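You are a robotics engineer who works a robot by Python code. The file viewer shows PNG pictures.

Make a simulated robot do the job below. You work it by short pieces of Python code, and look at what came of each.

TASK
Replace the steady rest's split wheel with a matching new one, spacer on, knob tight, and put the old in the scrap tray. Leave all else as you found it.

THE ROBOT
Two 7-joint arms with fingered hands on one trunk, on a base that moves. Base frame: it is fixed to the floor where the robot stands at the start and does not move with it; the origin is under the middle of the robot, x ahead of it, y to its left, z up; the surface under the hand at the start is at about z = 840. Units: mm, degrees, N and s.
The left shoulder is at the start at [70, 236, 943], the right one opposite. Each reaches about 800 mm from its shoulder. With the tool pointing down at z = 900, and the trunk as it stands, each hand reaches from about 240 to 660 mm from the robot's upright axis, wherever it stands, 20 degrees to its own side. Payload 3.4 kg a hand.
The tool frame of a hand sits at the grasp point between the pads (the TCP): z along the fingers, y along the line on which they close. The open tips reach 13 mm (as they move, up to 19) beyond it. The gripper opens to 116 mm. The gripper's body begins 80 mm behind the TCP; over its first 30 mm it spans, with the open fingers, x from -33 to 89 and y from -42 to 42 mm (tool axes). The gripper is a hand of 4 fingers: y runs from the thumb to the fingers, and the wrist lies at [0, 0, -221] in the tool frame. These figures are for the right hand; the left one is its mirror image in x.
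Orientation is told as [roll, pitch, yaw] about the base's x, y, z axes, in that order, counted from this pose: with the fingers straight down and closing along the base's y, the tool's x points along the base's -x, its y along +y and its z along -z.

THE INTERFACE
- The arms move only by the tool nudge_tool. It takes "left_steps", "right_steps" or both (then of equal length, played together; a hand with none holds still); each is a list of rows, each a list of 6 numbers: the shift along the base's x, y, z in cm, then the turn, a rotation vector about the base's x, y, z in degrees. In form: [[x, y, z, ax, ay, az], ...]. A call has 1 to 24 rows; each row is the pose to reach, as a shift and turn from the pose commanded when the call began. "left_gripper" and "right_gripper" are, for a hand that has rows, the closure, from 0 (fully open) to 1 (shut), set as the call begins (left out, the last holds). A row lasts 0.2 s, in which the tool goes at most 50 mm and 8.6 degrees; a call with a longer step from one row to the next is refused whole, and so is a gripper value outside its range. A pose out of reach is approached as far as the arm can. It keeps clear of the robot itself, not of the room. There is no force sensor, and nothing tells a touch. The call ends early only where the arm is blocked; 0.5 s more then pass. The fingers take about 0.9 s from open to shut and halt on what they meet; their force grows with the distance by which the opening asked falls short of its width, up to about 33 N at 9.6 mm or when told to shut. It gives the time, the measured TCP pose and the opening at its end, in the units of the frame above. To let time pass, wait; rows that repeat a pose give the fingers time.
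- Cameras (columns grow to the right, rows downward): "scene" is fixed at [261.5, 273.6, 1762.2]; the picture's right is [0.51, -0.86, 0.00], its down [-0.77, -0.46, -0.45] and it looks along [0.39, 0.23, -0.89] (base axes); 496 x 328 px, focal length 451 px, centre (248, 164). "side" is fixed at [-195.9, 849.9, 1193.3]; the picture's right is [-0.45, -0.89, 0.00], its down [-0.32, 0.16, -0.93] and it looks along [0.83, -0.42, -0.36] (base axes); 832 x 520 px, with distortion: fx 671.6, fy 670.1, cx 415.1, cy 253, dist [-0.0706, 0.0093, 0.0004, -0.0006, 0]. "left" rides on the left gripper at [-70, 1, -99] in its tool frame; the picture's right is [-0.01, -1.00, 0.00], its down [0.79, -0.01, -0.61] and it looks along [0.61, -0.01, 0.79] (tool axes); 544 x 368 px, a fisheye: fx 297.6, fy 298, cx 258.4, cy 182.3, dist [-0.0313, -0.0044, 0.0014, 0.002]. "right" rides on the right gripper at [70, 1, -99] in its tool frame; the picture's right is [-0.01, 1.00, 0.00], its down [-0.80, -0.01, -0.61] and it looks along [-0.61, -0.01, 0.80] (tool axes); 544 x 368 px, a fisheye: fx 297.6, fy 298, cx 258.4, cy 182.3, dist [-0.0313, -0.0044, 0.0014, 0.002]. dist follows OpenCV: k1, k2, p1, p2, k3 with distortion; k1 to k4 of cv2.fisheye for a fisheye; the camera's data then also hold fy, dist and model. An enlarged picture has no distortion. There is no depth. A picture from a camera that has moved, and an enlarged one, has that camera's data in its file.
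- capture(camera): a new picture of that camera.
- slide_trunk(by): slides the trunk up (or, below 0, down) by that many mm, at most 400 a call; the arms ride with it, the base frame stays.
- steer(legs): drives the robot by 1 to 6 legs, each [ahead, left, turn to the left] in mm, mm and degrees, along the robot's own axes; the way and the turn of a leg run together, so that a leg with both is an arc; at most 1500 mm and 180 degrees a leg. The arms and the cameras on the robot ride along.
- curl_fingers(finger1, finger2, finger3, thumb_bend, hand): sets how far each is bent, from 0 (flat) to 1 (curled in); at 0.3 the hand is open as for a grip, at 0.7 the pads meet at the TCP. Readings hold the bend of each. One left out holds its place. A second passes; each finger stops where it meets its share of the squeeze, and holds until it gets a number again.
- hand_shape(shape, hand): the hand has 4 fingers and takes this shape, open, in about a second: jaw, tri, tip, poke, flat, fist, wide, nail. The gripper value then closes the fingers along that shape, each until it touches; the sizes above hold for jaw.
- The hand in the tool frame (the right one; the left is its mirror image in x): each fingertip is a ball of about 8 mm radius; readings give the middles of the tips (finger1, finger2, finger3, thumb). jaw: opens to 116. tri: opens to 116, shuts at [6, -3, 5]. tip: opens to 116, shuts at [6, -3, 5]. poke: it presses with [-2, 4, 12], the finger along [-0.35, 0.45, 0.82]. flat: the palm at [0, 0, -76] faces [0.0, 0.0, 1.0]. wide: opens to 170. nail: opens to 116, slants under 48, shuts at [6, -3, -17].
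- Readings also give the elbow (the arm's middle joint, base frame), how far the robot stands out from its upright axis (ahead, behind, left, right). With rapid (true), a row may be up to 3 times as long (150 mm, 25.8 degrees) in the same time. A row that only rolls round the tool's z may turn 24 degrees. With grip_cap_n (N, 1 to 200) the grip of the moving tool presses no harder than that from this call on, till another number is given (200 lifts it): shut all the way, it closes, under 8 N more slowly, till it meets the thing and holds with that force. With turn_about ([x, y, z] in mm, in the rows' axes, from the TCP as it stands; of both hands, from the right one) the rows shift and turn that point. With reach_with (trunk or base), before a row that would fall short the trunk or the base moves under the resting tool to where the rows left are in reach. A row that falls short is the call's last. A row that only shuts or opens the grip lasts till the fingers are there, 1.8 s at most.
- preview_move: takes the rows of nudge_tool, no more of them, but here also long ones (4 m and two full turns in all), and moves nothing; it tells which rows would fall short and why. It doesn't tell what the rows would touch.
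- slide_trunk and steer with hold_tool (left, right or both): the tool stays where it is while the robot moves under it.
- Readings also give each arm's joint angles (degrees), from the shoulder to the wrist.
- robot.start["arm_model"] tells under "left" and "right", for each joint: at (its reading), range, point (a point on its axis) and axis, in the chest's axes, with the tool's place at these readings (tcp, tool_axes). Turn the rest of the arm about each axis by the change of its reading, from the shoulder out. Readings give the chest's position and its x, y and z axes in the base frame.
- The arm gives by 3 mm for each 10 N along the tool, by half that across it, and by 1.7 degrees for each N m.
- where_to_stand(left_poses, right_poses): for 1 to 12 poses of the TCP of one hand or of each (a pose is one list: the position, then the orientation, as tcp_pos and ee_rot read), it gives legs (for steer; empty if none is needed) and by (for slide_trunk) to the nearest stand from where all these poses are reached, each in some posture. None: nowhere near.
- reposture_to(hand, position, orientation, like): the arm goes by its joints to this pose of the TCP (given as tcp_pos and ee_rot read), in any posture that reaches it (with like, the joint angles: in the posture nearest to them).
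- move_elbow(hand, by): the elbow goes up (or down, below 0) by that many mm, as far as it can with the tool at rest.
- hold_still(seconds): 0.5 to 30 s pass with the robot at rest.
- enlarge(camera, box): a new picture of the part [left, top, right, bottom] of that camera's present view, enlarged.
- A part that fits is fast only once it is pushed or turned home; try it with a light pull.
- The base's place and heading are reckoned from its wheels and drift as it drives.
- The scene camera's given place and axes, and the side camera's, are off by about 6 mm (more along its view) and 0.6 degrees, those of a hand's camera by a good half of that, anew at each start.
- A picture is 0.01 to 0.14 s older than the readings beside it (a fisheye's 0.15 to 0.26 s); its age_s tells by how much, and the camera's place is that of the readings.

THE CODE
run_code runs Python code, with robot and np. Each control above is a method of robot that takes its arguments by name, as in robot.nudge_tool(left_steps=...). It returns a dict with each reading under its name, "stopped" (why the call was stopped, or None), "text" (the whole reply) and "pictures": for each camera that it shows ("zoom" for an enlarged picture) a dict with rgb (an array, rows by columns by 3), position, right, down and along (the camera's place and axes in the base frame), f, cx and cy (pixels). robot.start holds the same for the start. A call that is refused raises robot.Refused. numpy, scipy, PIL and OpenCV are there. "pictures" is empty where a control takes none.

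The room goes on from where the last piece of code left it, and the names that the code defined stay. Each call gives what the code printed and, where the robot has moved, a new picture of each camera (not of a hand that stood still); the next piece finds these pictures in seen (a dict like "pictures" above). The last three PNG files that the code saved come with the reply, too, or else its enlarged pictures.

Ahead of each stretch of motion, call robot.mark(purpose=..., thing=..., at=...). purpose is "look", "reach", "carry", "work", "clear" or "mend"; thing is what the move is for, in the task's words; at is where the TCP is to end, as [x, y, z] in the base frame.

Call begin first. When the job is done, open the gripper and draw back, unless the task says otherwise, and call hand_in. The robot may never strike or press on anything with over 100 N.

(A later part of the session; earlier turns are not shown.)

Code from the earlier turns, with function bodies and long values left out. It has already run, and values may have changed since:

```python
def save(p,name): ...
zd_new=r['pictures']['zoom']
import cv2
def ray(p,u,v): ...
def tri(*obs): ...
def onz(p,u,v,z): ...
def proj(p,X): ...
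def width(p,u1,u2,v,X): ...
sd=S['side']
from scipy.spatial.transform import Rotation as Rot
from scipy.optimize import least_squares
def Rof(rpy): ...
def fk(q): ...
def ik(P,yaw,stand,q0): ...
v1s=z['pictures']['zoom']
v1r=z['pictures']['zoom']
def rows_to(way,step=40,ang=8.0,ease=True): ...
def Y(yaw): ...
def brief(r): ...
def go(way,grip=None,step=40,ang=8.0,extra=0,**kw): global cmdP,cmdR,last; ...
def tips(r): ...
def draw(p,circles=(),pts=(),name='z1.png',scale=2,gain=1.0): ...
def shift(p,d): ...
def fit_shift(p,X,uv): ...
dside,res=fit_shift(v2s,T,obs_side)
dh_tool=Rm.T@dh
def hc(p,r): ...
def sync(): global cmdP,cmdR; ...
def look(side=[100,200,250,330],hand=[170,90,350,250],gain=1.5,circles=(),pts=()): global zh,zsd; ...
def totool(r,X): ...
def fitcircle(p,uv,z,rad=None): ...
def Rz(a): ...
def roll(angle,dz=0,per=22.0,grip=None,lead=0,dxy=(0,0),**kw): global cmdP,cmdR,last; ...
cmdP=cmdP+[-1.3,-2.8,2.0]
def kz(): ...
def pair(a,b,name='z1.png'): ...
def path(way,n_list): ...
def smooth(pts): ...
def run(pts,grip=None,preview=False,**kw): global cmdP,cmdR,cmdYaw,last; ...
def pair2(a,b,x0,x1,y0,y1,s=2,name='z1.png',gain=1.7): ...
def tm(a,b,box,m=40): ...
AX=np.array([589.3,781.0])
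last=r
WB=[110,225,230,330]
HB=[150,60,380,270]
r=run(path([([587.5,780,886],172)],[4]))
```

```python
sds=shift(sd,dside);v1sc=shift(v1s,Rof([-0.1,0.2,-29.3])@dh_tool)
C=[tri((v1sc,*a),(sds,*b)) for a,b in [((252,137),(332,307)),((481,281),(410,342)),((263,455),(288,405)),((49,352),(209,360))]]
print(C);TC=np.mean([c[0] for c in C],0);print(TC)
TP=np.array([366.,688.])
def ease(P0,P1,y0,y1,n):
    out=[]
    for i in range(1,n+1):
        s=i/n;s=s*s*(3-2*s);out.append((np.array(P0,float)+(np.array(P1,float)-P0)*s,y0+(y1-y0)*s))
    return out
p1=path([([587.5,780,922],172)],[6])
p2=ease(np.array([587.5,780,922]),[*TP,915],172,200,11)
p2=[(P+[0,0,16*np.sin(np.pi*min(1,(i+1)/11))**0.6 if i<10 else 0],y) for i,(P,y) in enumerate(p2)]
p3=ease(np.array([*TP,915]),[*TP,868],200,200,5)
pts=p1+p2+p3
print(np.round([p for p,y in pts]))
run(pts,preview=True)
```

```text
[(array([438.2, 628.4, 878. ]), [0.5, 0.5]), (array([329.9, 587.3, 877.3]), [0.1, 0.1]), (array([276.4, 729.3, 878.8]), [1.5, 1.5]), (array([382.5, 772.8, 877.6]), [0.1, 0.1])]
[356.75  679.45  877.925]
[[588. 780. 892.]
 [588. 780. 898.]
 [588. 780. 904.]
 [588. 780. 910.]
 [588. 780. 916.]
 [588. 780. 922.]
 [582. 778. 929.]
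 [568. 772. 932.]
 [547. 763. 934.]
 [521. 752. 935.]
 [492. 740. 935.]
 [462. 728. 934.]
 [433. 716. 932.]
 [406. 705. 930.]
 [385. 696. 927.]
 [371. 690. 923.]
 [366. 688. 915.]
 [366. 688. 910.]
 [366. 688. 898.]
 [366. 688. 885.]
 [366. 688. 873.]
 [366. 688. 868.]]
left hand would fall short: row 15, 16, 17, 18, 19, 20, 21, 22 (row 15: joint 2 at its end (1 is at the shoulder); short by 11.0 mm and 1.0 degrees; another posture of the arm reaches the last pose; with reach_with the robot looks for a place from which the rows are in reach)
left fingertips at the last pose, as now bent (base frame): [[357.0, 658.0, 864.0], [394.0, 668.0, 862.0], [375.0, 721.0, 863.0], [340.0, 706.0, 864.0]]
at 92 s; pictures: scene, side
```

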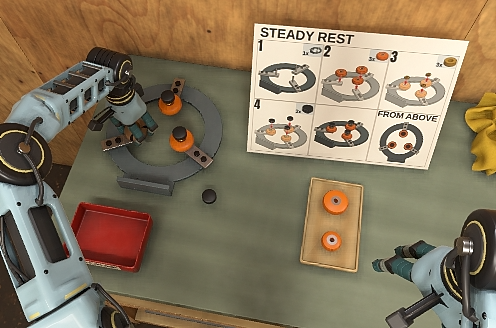

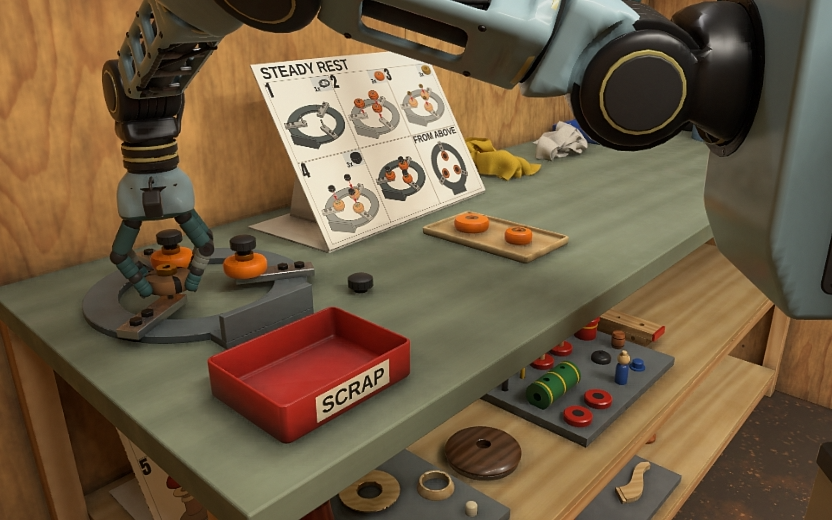

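```python
qn=np.array(last['left_joint angles']);print(last['chest position'],last['left_elbow'])
def family(P,yaw,zc):
    out=[]
    for j1 in (-40,-10,20,50,80,110):
        x,y,h=16.3,298,-29.3;Rc=Rz(h);Pc=Rc.T@(np.array(P)-[x,y,zc]);Rt=Rc.T@Y(yaw)
        def f(v):
            q=np.r_[j1,v];p,R,_=fk(q);return np.r_[p-Pc,200*Rot.from_matrix(R@Rt.T).as_rotvec()]
        s=least_squares(f,[135,-40-j1*.6,120,-50-j1*.4,60,100])
        q=np.r_[j1,s.x];out.append((q.round().astype(int).tolist(),round(s.cost,1),(Rc@fk(q)[2][3]+[x,y,zc]).round().astype(int).tolist()))
    return out
for zc in (1143,1223,1263):
    for P in ([366,688,920],[366,688,857]):
        print(zc,P)
        for o in family(P,200,zc):print('   ',o)
```

```text
[17.4, 297.3, 1142.6] [322.0, 695.6, 1236.0]
1143 [366, 688, 920]
    ([-40, 168, -82, 134, 59, 46, 10], np.float64(0.0), [380, 459, 1342])
    ([-10, 163, -80, 134, 14, 29, 46], np.float64(0.0), [284, 537, 1393])
    ([20, 158, -81, 134, -42, 36, 95], np.float64(0.0), [182, 618, 1375])
    ([50, 155, -84, 134, -70, 57, 114], np.float64(0.0), [104, 681, 1297])
    ([80, 153, -89, 134, -86, 82, 120], np.float64(0.0), [65, 711, 1184])
    ([110, 154, -94, 134, -100, 106, 119], np.float64(0.0), [72, 704, 1062])
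1143 [366, 688, 857]
    ([-40, 156, -74, 132, 69, 35, 2], np.float64(0.0), [395, 508, 1323])
    ([-10, 149, -78, 132, 13, 17, 47], np.float64(0.0), [308, 590, 1361])
    ([20, 146, -86, 132, -58, 27, 108], np.float64(0.0), [216, 658, 1342])
    ([50, 146, -94, 132, -81, 48, 121], np.float64(0.0), [135, 703, 1277])
    ([80, 149, -102, 132, -95, 72, 122], np.float64(0.0), [79, 719, 1176])
    ([110, 156, -106, 132, -109, 96, 117], np.float64(0.0), [62, 696, 1054])
1223 [366, 688, 920]
    ([-40, 153, -71, 131, 72, 32, 0], np.float64(0.0), [398, 523, 1395])
    ([-10, 146, -78, 131, 11, 14, 48], np.float64(0.0), [314, 603, 1430])
    ([20, 142, -87, 131, -62, 25, 112], np.float64(0.0), [225, 668, 1411])
    ([50, 143, -97, 131, -84, 46, 123], np.float64(0.0), [145, 709, 1350])
    ([80, 148, -105, 131, -97, 69, 123], np.float64(0.0), [85, 721, 1254])
    ([110, 157, -110, 131, -111, 94, 116], np.float64(0.0), [61, 694, 1132])
1223 [366, 688, 857]
    ([-40, 139, -64, 126, -97, -21, 168], np.float64(0.0), [402, 579, 1361])
    ([-10, 131, -76, 126, -9, 5, 68], np.float64(0.0), [330, 649, 1379])
    ([20, 129, -91, 126, -81, 19, 129], np.float64(0.0), [258, 696, 1363])
    ([50, 132, -106, 126, -94, 37, 131], np.float64(0.0), [186, 726, 1322])
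    ([80, 141, -118, 126, -104, 58, 126], np.float64(0.0), [114, 733, 1244])
    ([110, 156, -122, 126, -118, 83, 116], np.float64(0.0), [65, 695, 1128])
1263 [366, 688, 920]
    ([-40, 144, -66, 128, 79, 25, -7], np.float64(0.0), [402, 558, 1415])
    ([-10, 136, -77, 128, 4, 8, 56], np.float64(0.0), [325, 633, 1438])
    ([20, 134, -90, 128, -74, 21, 123], np.float64(0.0), [246, 687, 1422])
    ([50, 136, -103, 128, -91, 40, 128], np.float64(0.0), [170, 721, 1373])
    ([80, 144, -113, 128, -102, 62, 125], np.float64(0.0), [102, 729, 1288])
    ([110, 156, -117, 128, -116, 87, 116], np.float64(0.0), [62, 694, 1169])
1263 [366, 688, 857]
    ([-40, 129, -59, 121, -88, -15, 156], np.float64(0.0), [397, 614, 1373])
    ([-10, 122, -75, 121, 104, -3, -47], np.float64(0.0), [335, 671, 1381])
    ([20, 120, -94, 121, -93, 17, 141], np.float64(0.0), [277, 708, 1369])
    ([50, 124, -112, 121, -100, 32, 137], np.float64(0.0), [215, 732, 1340])
    ([80, 134, -125, 121, -108, 51, 130], np.float64(0.0), [141, 739, 1278])
    ([110, 153, -129, 121, -121, 76, 117], np.float64(0.0), [74, 699, 1167])
at 92 s; pictures: none, as the robot has not moved
```

```python
r=run(path([([587.5,780,914],172),([587.5,780,932],172)],[5,2]))
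pre=last
r=robot.slide_trunk(by=100,hold_tool='left');last=r;brief(r)
look(side=[110,195,230,330],hand=HB)
TP=np.array([357.,690.])
p2=ease(cmdP.copy(),[*TP,915],172,200,12)
p2=[(P+[0,0,8*np.sin(np.pi*(i+1)/12)],y) for i,(P,y) in enumerate(p2)]
p3=ease(np.array([*TP,915]),[*TP,868],200,200,5)
pts=p2+p3
run(pts,preview=True)
```

```text
t 94.0 pos [589.2, 779.7, 929.1] rot [-0.2, -0.3, 171.7] w 37.6 q [10.9, 117.9, -51.4, 71.3, -48.5, 67.5, 68.1] stopped None
t 96.3 pos [587.9, 780.0, 928.9] rot [-0.2, -0.3, 171.7] w 37.3 q [8.6, 106.6, -53.9, 68.4, -53.3, 58.3, 69.3] stopped None
every row is in reach
left fingertips at the last pose, as now bent (base frame): [[348.0, 660.0, 862.0], [385.0, 671.0, 861.0], [366.0, 723.0, 861.0], [331.0, 708.0, 862.0]]
at 96 s; pictures: scene, right, left, side, z1.png, z2.png
```

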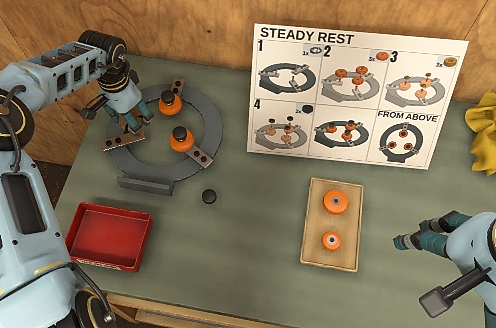

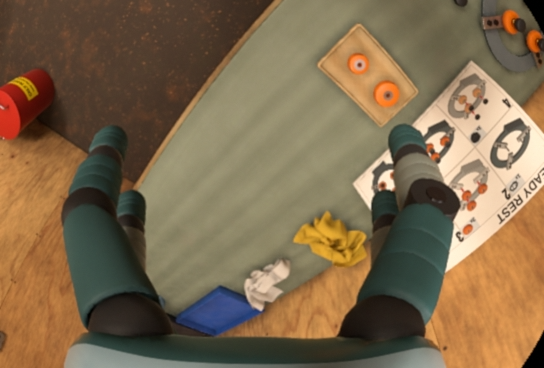

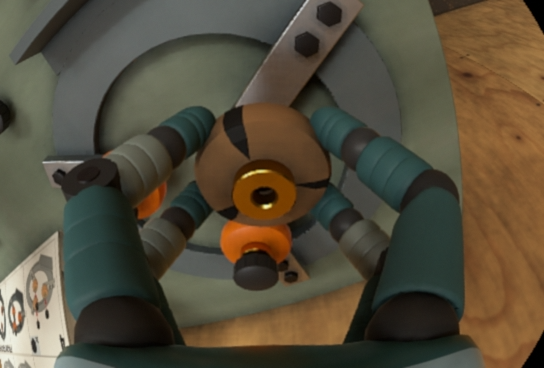

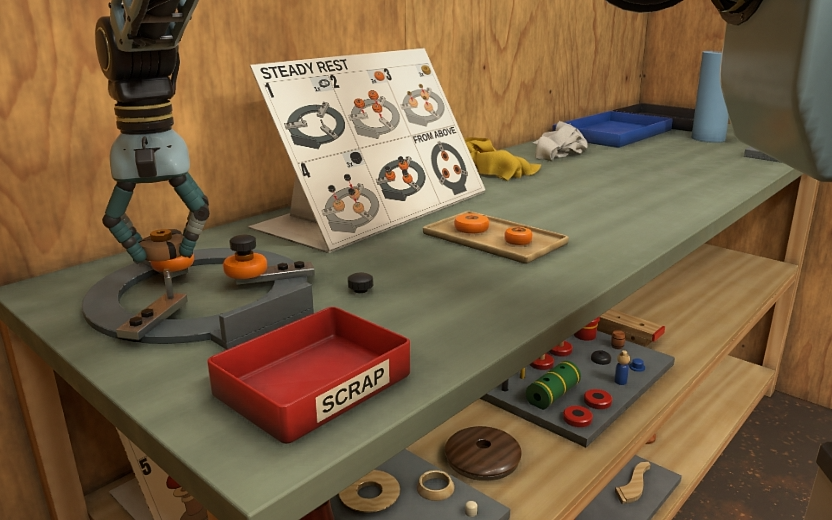

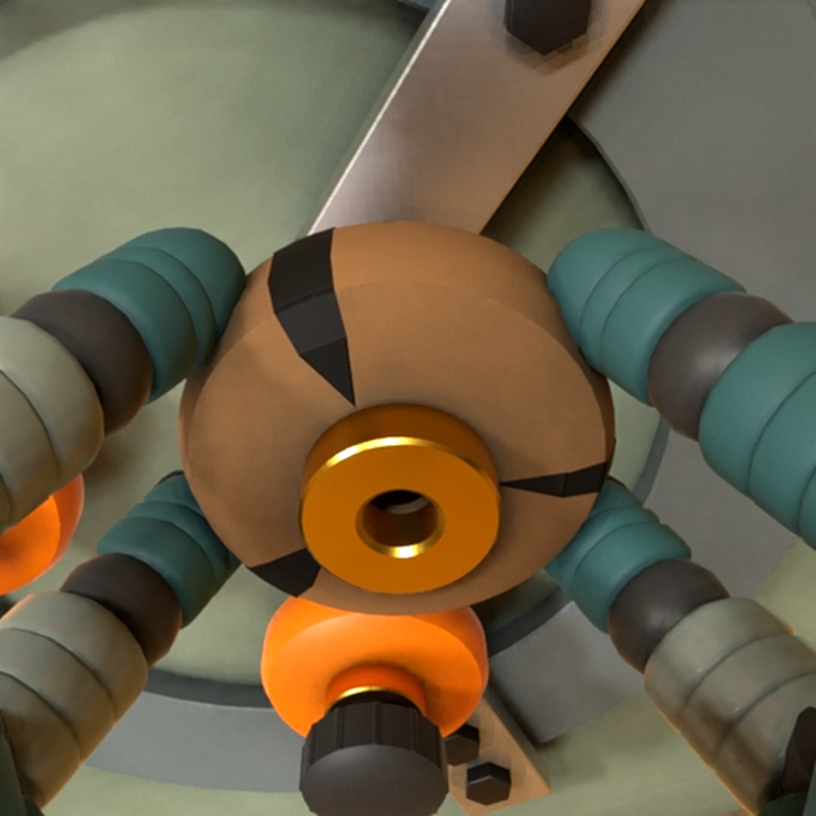

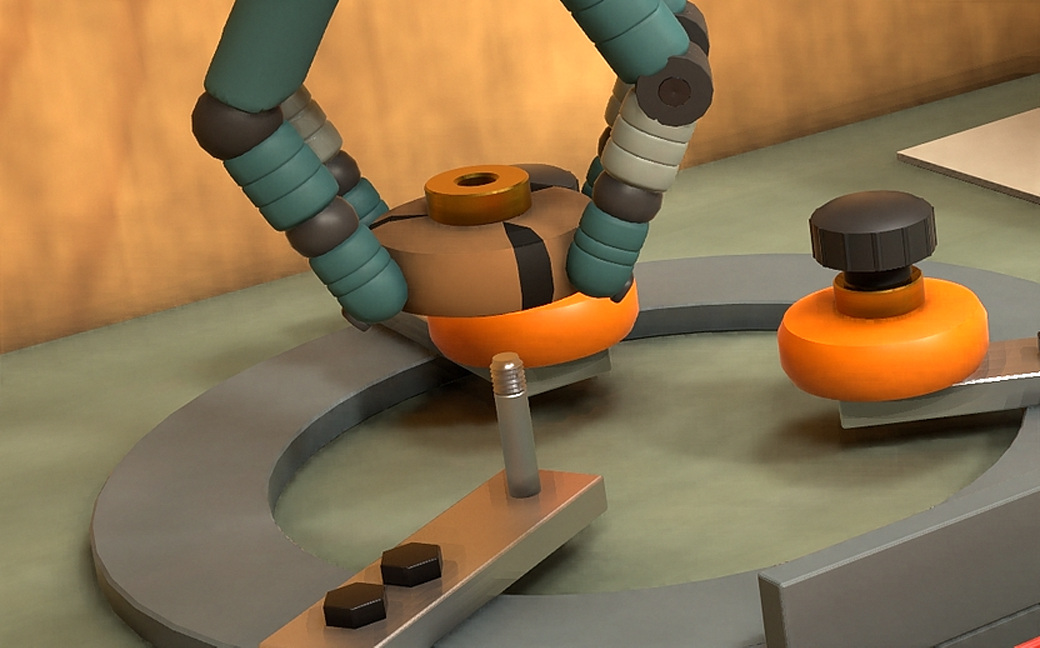

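```python
refW2_h,refW2_s,refW2_r=zh,zsd,last
robot.mark(purpose="carry",thing="split wheel",at=[357,690,857])
r=run(pts)
ut=proj(sds,[*TP,865])[0];TB=[int(ut[0]-75),int(ut[1]-70),int(ut[0]+75),int(ut[1]+45)]
look(side=TB,hand=[90,20,440,300])
```

```text
t 100.3 pos [357.2, 691.3, 867.4] rot [-0.1, -0.2, -160.1] w 37.2 q [-4.0, 129.1, -81.0, 125.8, -43.9, 4.5, 98.7] stopped None
at 100 s; pictures: scene, left, side, z1.png, z2.png
```

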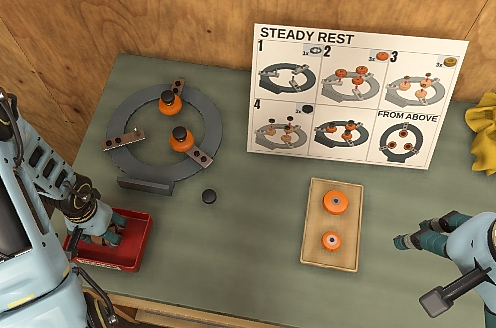

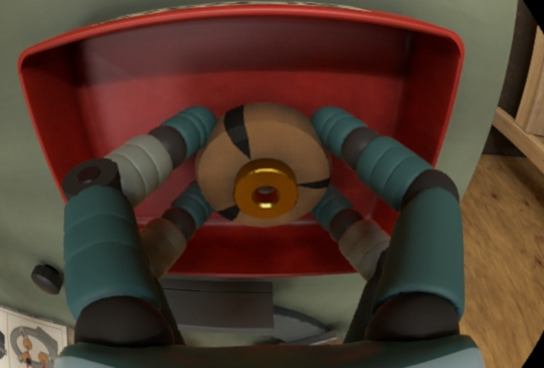

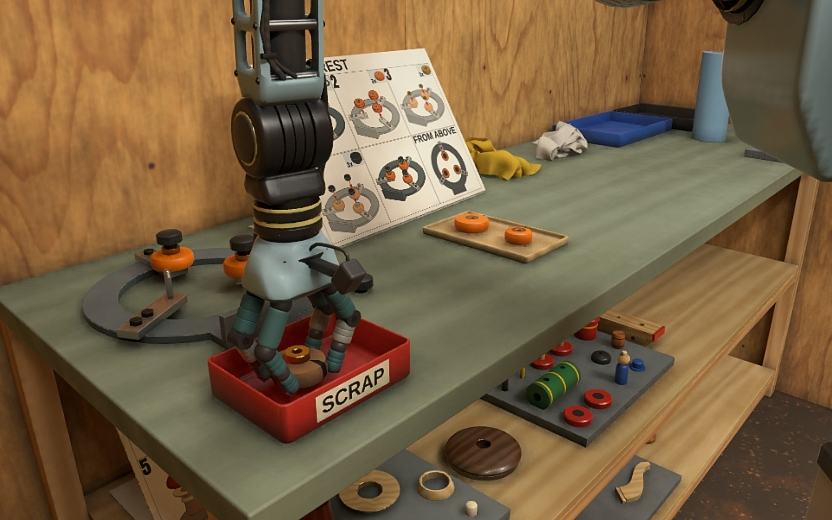

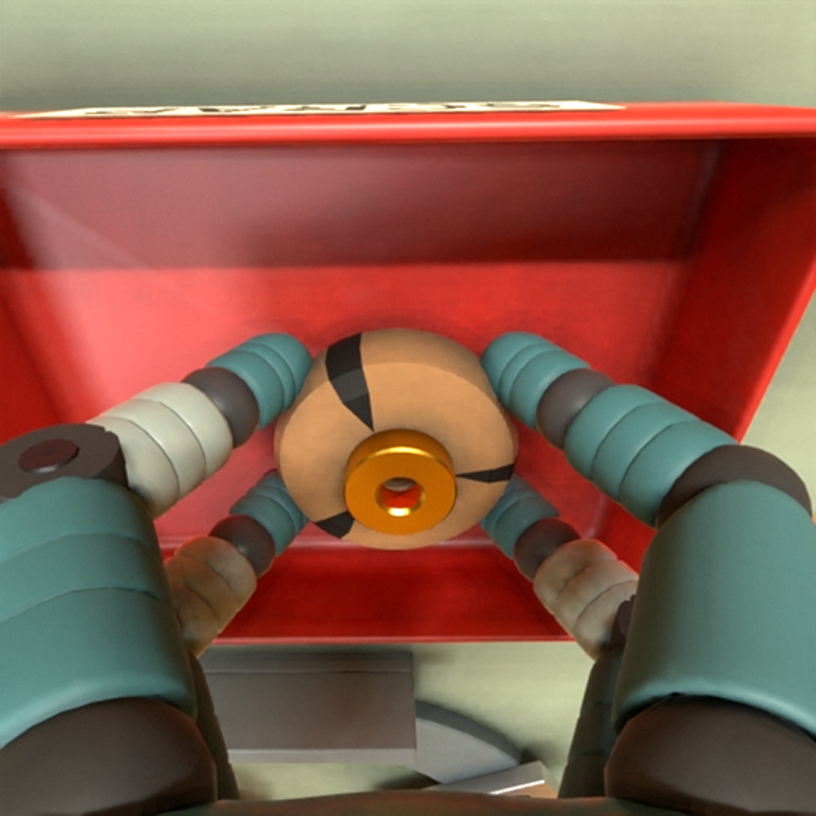

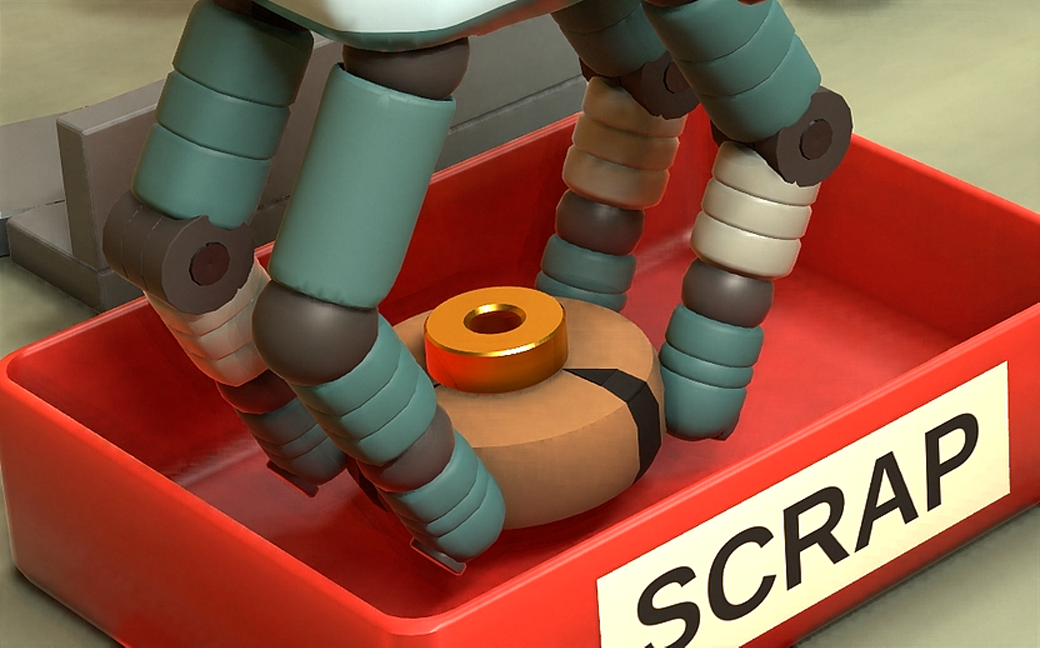

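```python
a0=zsd
r=run(path([([*TP,860],200),([*TP,854.5],200)],[2,3]))
look(side=TB,hand=HB);a1=zsd
print(tm(a0,a1,(340,228,456,312),m=70),tm(a0,a1,(230,60,350,230),m=70), a1['f']/((np.array([*TP,865])-a1['position'])@a1['along']))
print(proj(shift(a1,dside),[[*TP,879.5],[*TP,866]]))
```

```text
t 101.9 pos [356.2, 689.0, 857.6] rot [-0.1, 0.1, -160.2] w 37.2 q [-6.9, 127.2, -79.3, 125.0, -43.6, 2.4, 99.2] stopped None
(np.int64(10), np.int64(39), 0.93) (np.int64(13), np.int64(45), 0.97) 4.6243814171578475
[[415.35037724 254.94906021]
 [419.15285879 309.96813758]]
at 102 s; pictures: scene, left, side, z1.png, z2.png
```

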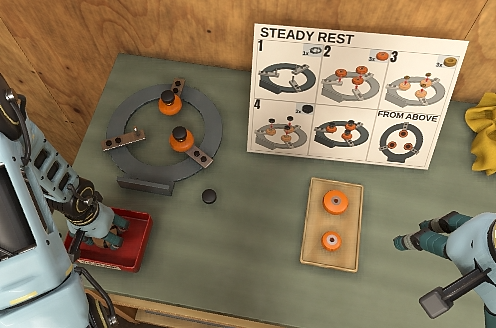

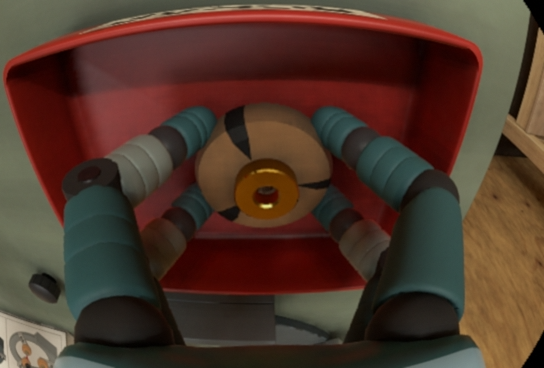

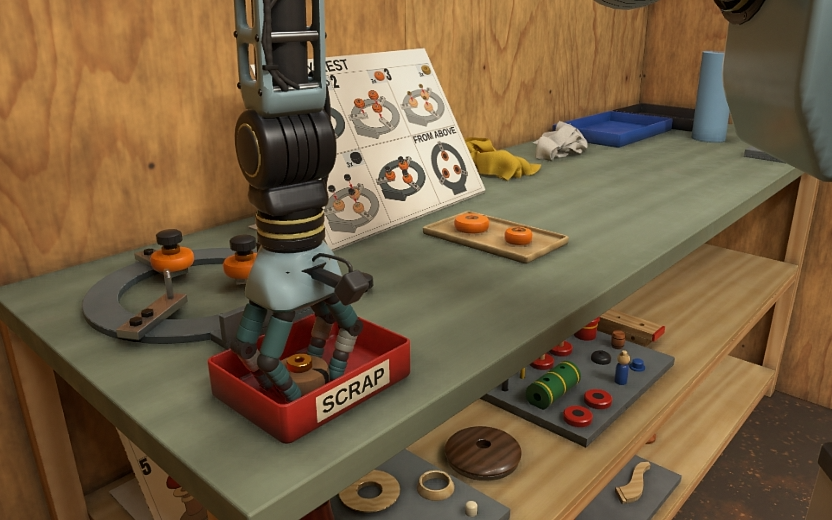

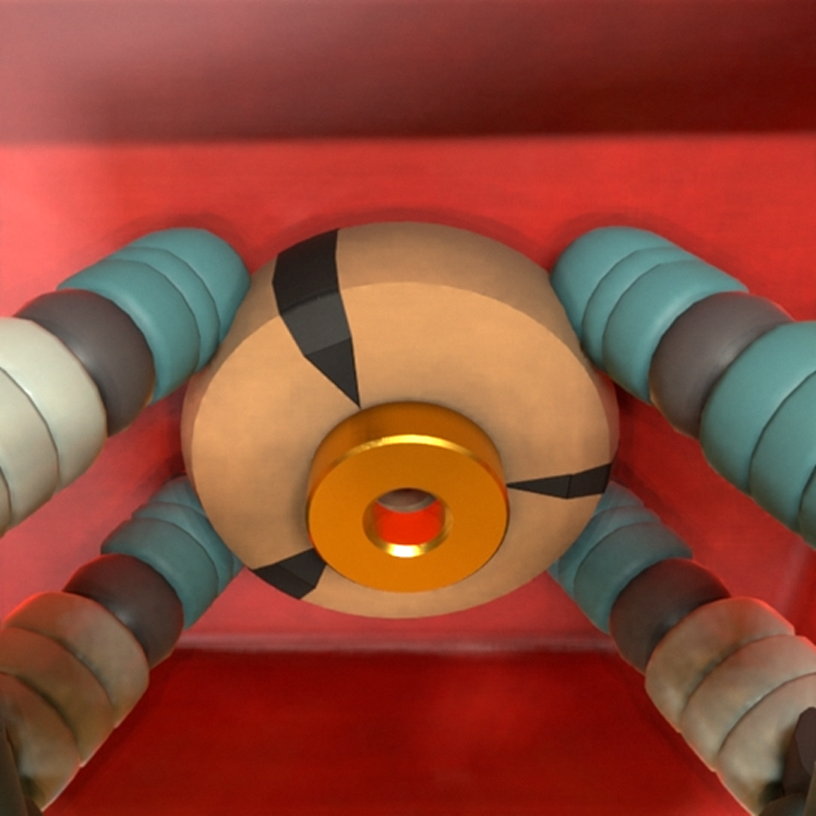

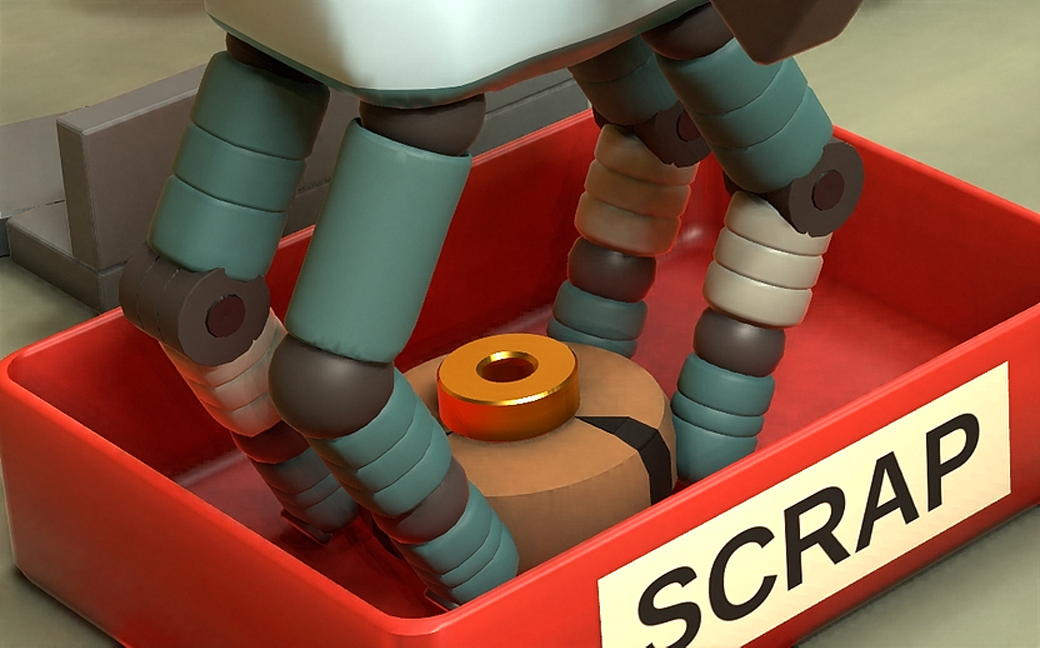

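```python
robot.mark(purpose="clear",thing="split wheel",at=[357,690,925])
r=run([(np.array([*TP,857.5]),200)])
r=run([(cmdP,200)],grip=0.47)
NW=np.array([690.,301.])
print(onz(sds,472,217,861), tri((shift(zd_new,dside),294,168),(v1r,299,433)))
r=run(smooth(path([([*TP,885],200),([362,686,925],200)],[2,2])))
look(side=TB,hand=[150,0,380,200]);scr_h,scr_s,scr_r=zh,zsd,last
pts=smooth(path([([420,630,945],197),([660,335,940],186),([*NW,925],185),([*NW,900],185)],[2,9,2,2]))
run(pts,preview=True)
```

```text
t 103.6 pos [356.4, 690.5, 858.1] rot [-0.1, 0.0, -160.3] w 37.4 q [-6.2, 127.2, -79.8, 124.9, -43.6, 2.8, 98.9] stopped None
t 105.0 pos [356.8, 691.0, 857.5] rot [-0.1, -0.2, -160.1] w 62.2 q [-6.6, 127.1, -79.5, 124.9, -43.6, 2.7, 99.0] stopped None
[688.78633012 296.73301101 861.        ] (array([688.9, 298.8, 861.9]), [1.8, 1.8])
t 106.4 pos [361.8, 687.3, 923.8] rot [-0.1, -0.1, -160.1] w 61.6 q [6.0, 140.2, -83.4, 130.9, -46.0, 14.3, 99.5] stopped None
every row is in reach
left fingertips at the last pose, as now bent (base frame): [[675.0, 261.0, 894.0], [712.0, 264.0, 894.0], [706.0, 342.0, 893.0], [669.0, 339.0, 894.0]]
at 106 s; pictures: scene, left, side, z1.png, z2.png
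```

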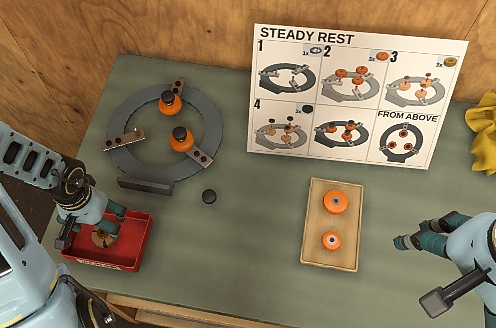

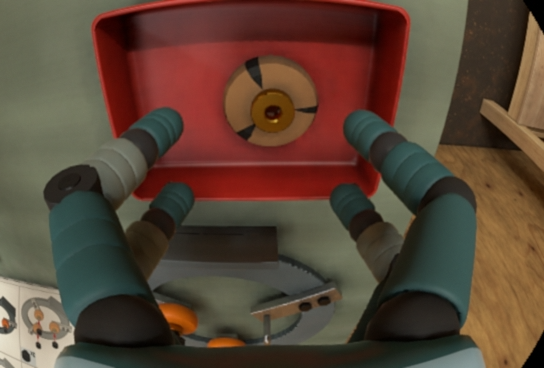

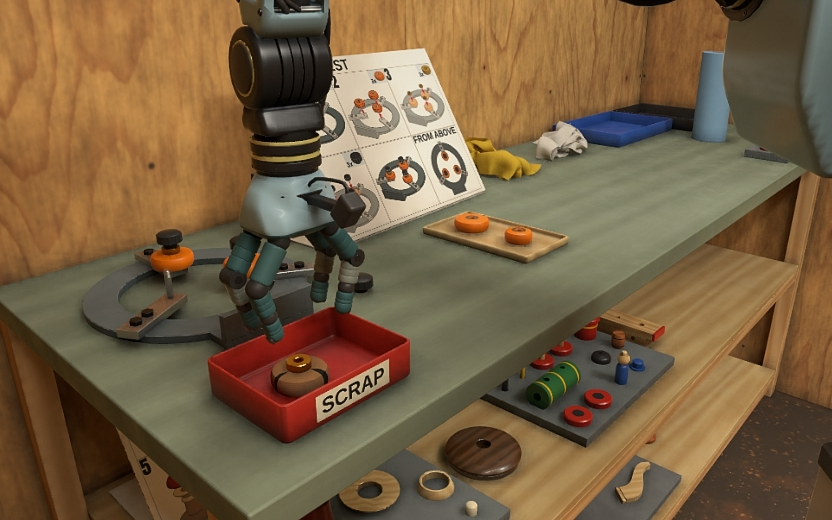

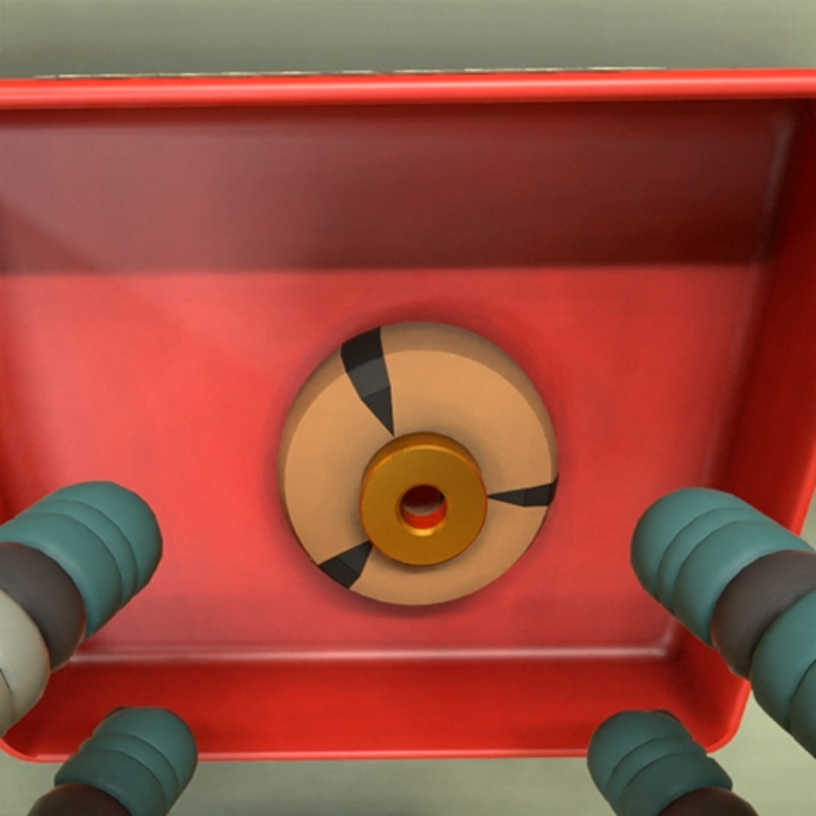

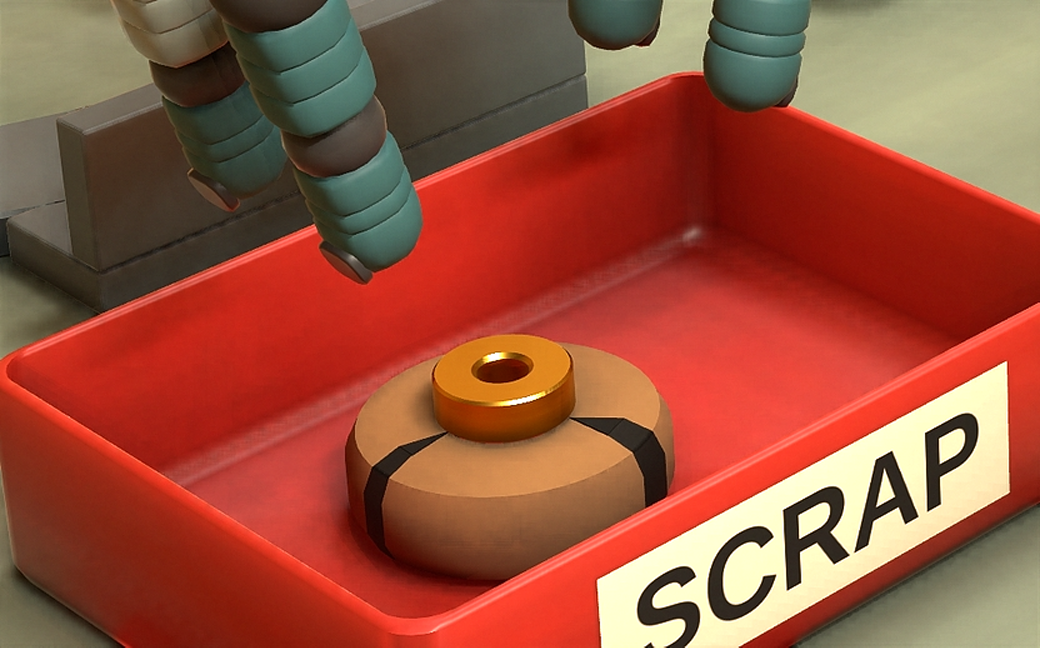

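```python
NW=np.array([689.,299.])
pts=smooth(path([([420,630,945],197),([660,335,940],186),([*NW,922],185),([*NW,895],185)],[2,9,2,2]))
robot.mark(purpose="reach",thing="matching new wheel",at=[689,299,857])
r=run(pts,grip=0.40)
un=proj(sds,[*NW,865])[0];NB=[int(un[0]-55),int(un[1]-50),int(un[0]+55),int(un[1]+30)]
look(side=NB,hand=[150,20,380,250],circles=[([*NW,851],28.5),([*NW,861],5)],pts=tips(last))
```

```text
t 111.3 pos [689.4, 300.0, 892.4] rot [0.0, -0.3, -175.1] w 68.3 q [57.5, 33.8, -49.5, 55.2, -123.3, 90.5, 135.8] stopped None
at 111 s; pictures: scene, left, side, z1.png, z2.png
```

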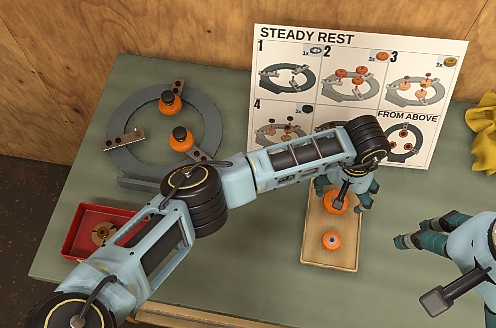

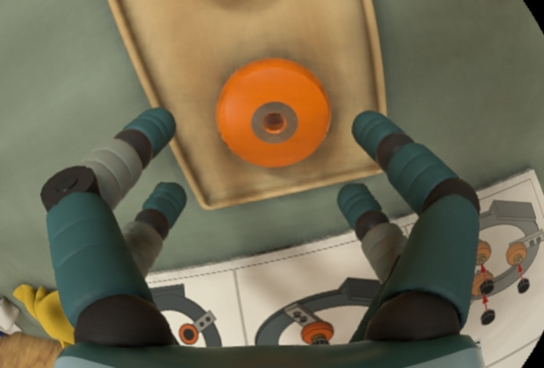

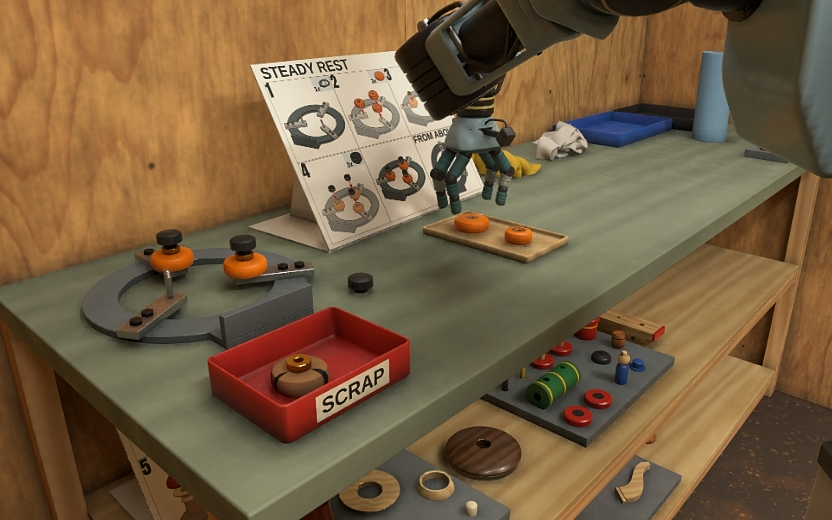

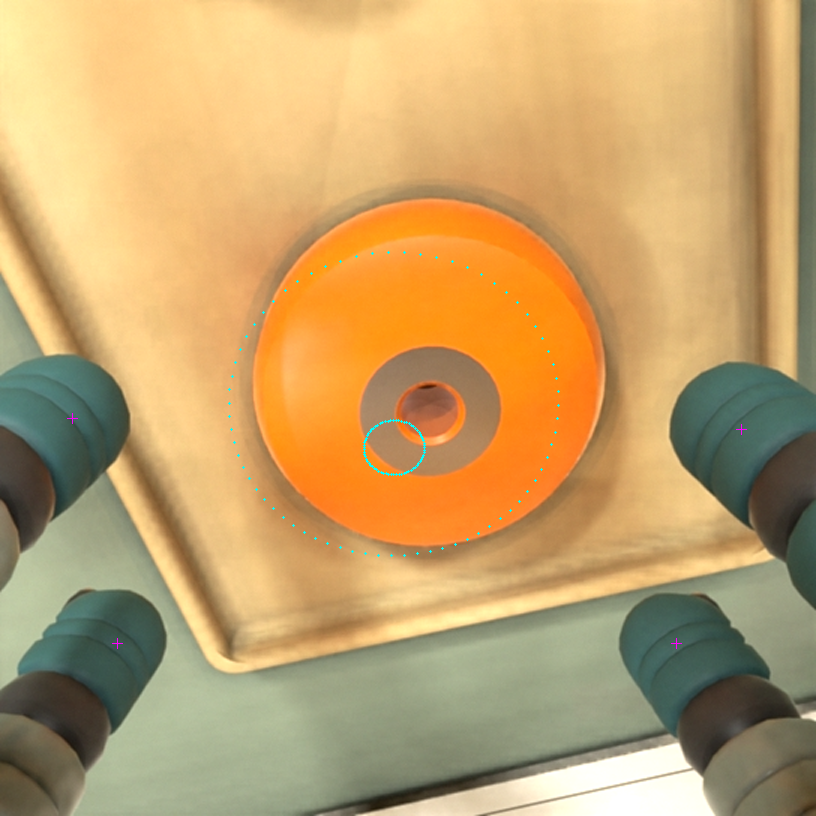

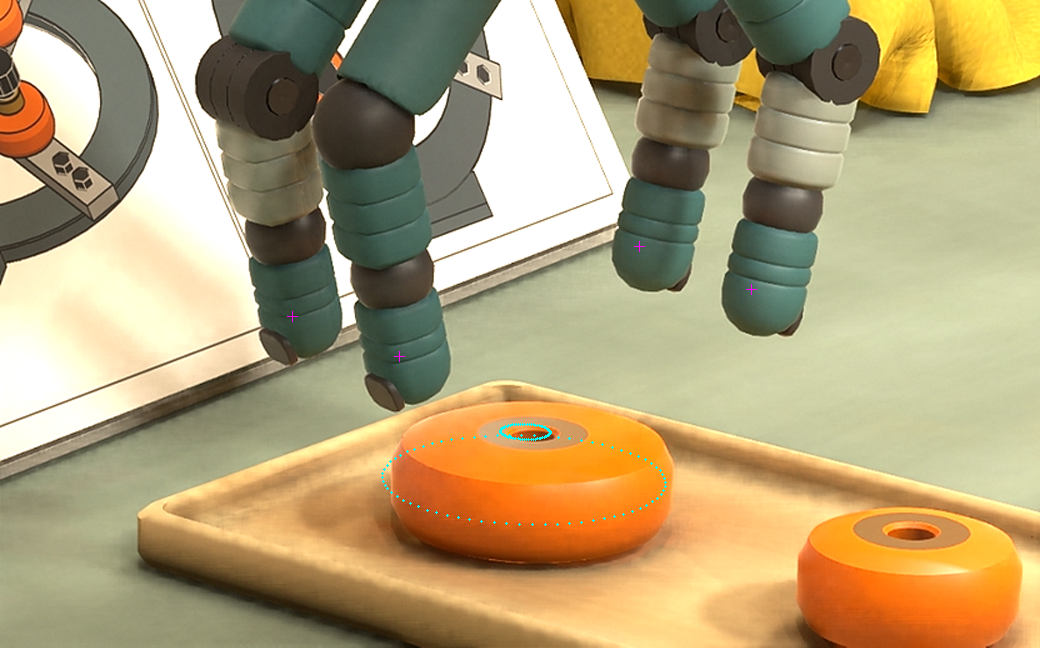

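```python
print(last['left_elbow'],last['chest position'])
def wheel_pts(c):
    # profile (r,z from bottom)
    prof=[(23,0),(26,2),(28.2,6),(28.5,10),(28,14),(26.3,17.5),(11,20)]
    a=np.linspace(0,2*np.pi,90,endpoint=False)
    return np.concatenate([np.array(c)+np.stack([r*np.cos(a),r*np.sin(a),0*a+z],1) for r,z in prof])
def orange_contour(p):
    hsv=cv2.cvtColor(p['rgb'],cv2.COLOR_RGB2HSV);m=((hsv[...,1]>195)&(hsv[...,0]<16)&(hsv[...,2]>120)).astype(np.uint8)
    cs,_=cv2.findContours(m,cv2.RETR_EXTERNAL,cv2.CHAIN_APPROX_NONE);c=max(cs,key=cv2.contourArea);return cv2.convexHull(c)[:,0].astype(float)
ph=hc(zh,last);H=orange_contour(zh);print(H.min(0)*1.5,H.max(0)*1.5)
dirs=np.stack([np.cos(np.linspace(0,2*np.pi,36,endpoint=False)),np.sin(np.linspace(0,2*np.pi,36,endpoint=False))])
s=least_squares(lambda c:(proj(ph,wheel_pts(c))@dirs).max(0)-(H@dirs).max(0)-.5,[*NW,841]);print(s.x,s.fun.round(1))
print('bore',tri((ph,431/1.5,413/1.5),(shift(zsd,dside+np.array([-1.2,1.5,0.8])),533/1.25,432/1.25)))
for zz in (859,861,863,866): 
    X=onz(ph,431/1.5,413/1.5,zz);print(X.round(1),totool(last,X).round(1),width(ph,360/1.5,501/1.5,0,X),width(ph,397/1.5,466/1.5,0,X))
# same fit on the old wheel in the scrap tray, for comparison
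po=hc(scr_h,scr_r);print(width(po,277/1.5,558/1.5,0,[357,690,853]), width(ph,254/1.5,605/1.5,0,[683,304,853]))
```

```text
[443.4, 479.5, 1129.0] [18.5, 295.5, 1243.4]
[256.5 204. ] [597.  541.5]
[681.45035934 303.84375906 843.31195604] [ 2.   1.1  0.3 -0.2 -0.6 -0.4 -0.4 -0.2 -0.1  0.9 -0.2 -0.3 -0.3 -0.7
 -0.5  0.2  0.4  0.6  0.2  0.2  0.1 -0.4 -0.1  0.3  0.2  0.4 -0.1  0.4
 -0.3 -0.4 -0.5 -0.6 -0.7 -0.1 -0.1 -0.1]
bore (array([680.3, 303.6, 864.4]), [0.4, 0.4])
[683.2 304.5 859. ] [-5.6 -5.1 33.4] 23.018780422875444 11.264509568641174
[682.2 304.3 861. ] [-6.6 -4.9 31.4] 22.668216376158547 11.092956950035033
[681.3 304.1 863. ] [-7.6 -4.8 29.4] 22.31765232944166 10.921404331428898
[679.9 303.8 866. ] [-9.  -4.6 26.4] 21.791806259366325 10.664075403519691
57.50460341307771 59.163167904450916
at 111 s; pictures: none, as the robot has not moved
```

```python
d=Y(185)@np.array([-7.4,-4.8,0]);NW2=cmdP[:2]+d[:2];print(NW2)
r=run(smooth(path([([*NW2,884],195),([*NW2,861.5],195)],[2,3])),grip=0.48)
look(side=NB,hand=HB,pts=tips(last))
```

```text
[681.20981167 303.13678205]
t 112.8 pos [680.3, 303.9, 859.3] rot [-0.1, -0.4, -165.3] w 59.6 q [53.8, 33.3, -49.0, 54.7, -124.4, 87.1, 145.5] stopped None
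at 113 s; pictures: scene, left, side, z1.png, z2.png
```

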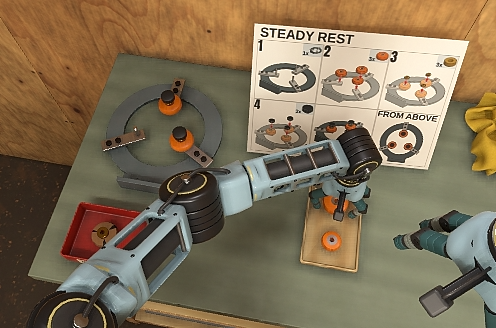

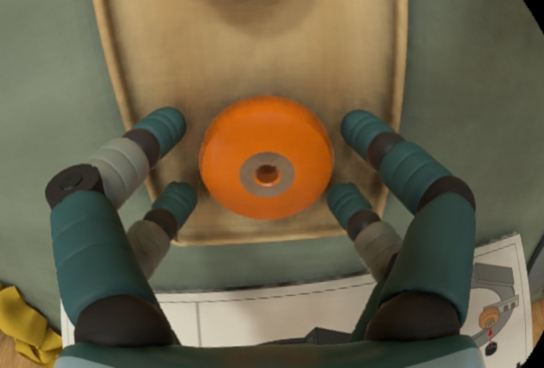

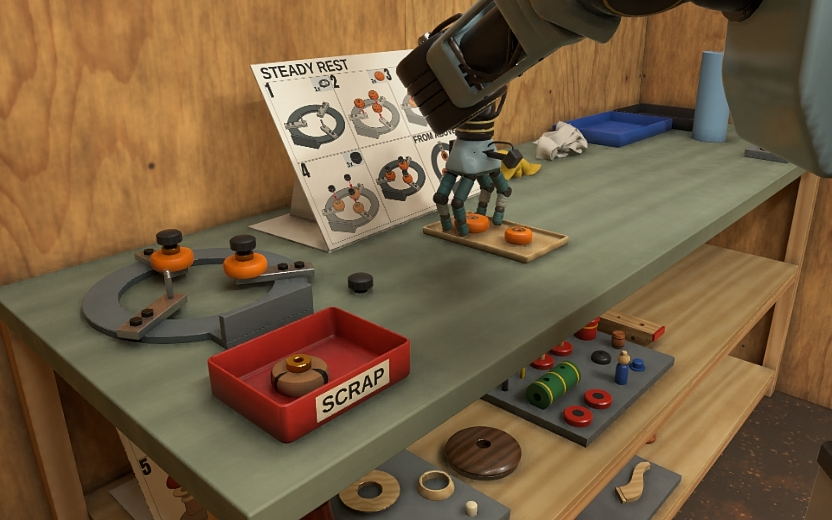

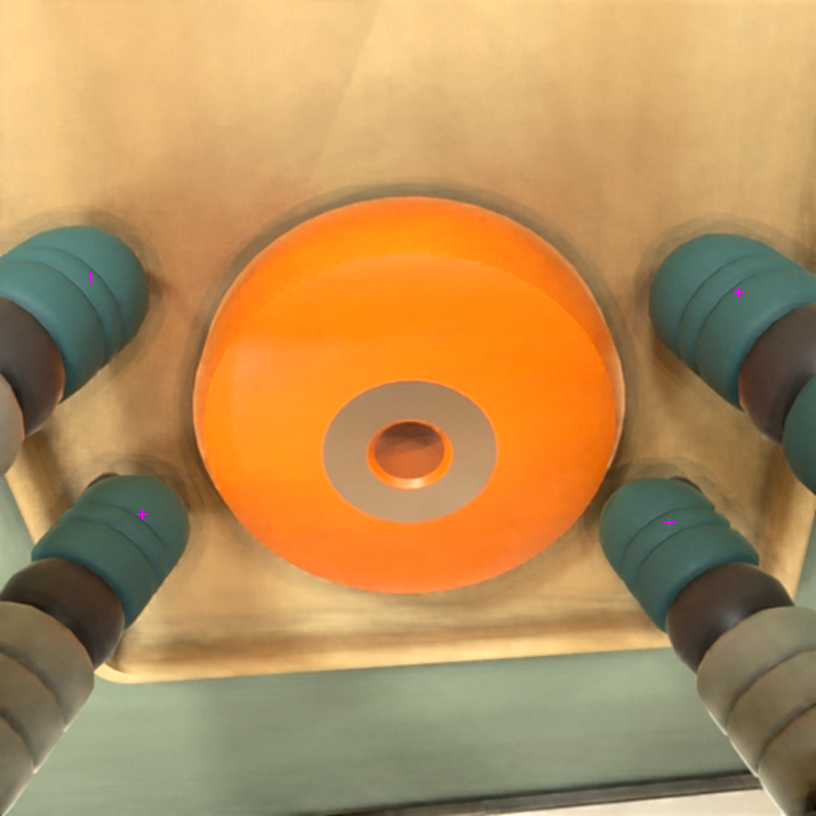

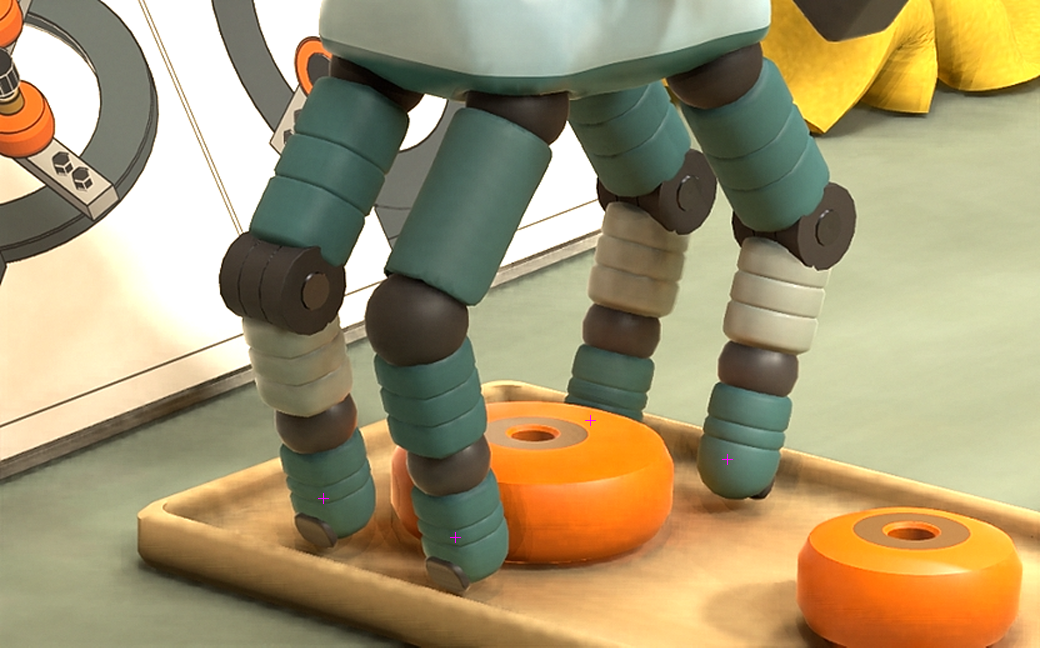

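```python
d=Y(195)@np.array([-2.0,-1.5,0]);NW3=cmdP[:2]+d[:2]
r=run([(np.array([*NW3,859.3]),195)])
r=run([(cmdP,195)],grip=1.0,grip_cap_n=16)
print(r['left_fingertips'])
robot.mark(purpose="carry",thing="matching new wheel",at=[587.5,780,874])
look(side=NB,hand=HB)
pts=smooth(path([([*NW3,890],195),([668,335,945],193),([596,735,945],174),([587.5,780,938],172),([587.5,780,922],172)],[2,2,10,2,2]))
run(pts,preview=True)
```

```text
t 113.5 pos [680.2, 303.6, 857.9] rot [-0.1, -0.4, -165.2] w 59.6 q [53.3, 33.7, -49.0, 55.5, -124.4, 87.0, 145.8] stopped None
t 114.9 pos [680.2, 303.3, 858.1] rot [0.1, -0.4, -165.3] w 39.2 q [53.3, 33.8, -49.0, 55.6, -124.3, 87.0, 145.8] stopped None
[[-19.2, 25.4, 3.6], [18.4, 28.5, 4.7], [18.4, -28.6, 3.9], [-19.2, -24.5, 4.2]]
every row is in reach
left fingertips at the last pose, as now bent (base frame): [[565.0, 757.0, 916.0], [603.0, 750.0, 915.0], [611.0, 805.0, 916.0], [573.0, 808.0, 916.0]]
at 115 s; pictures: scene, left, side, z1.png, z2.png
```

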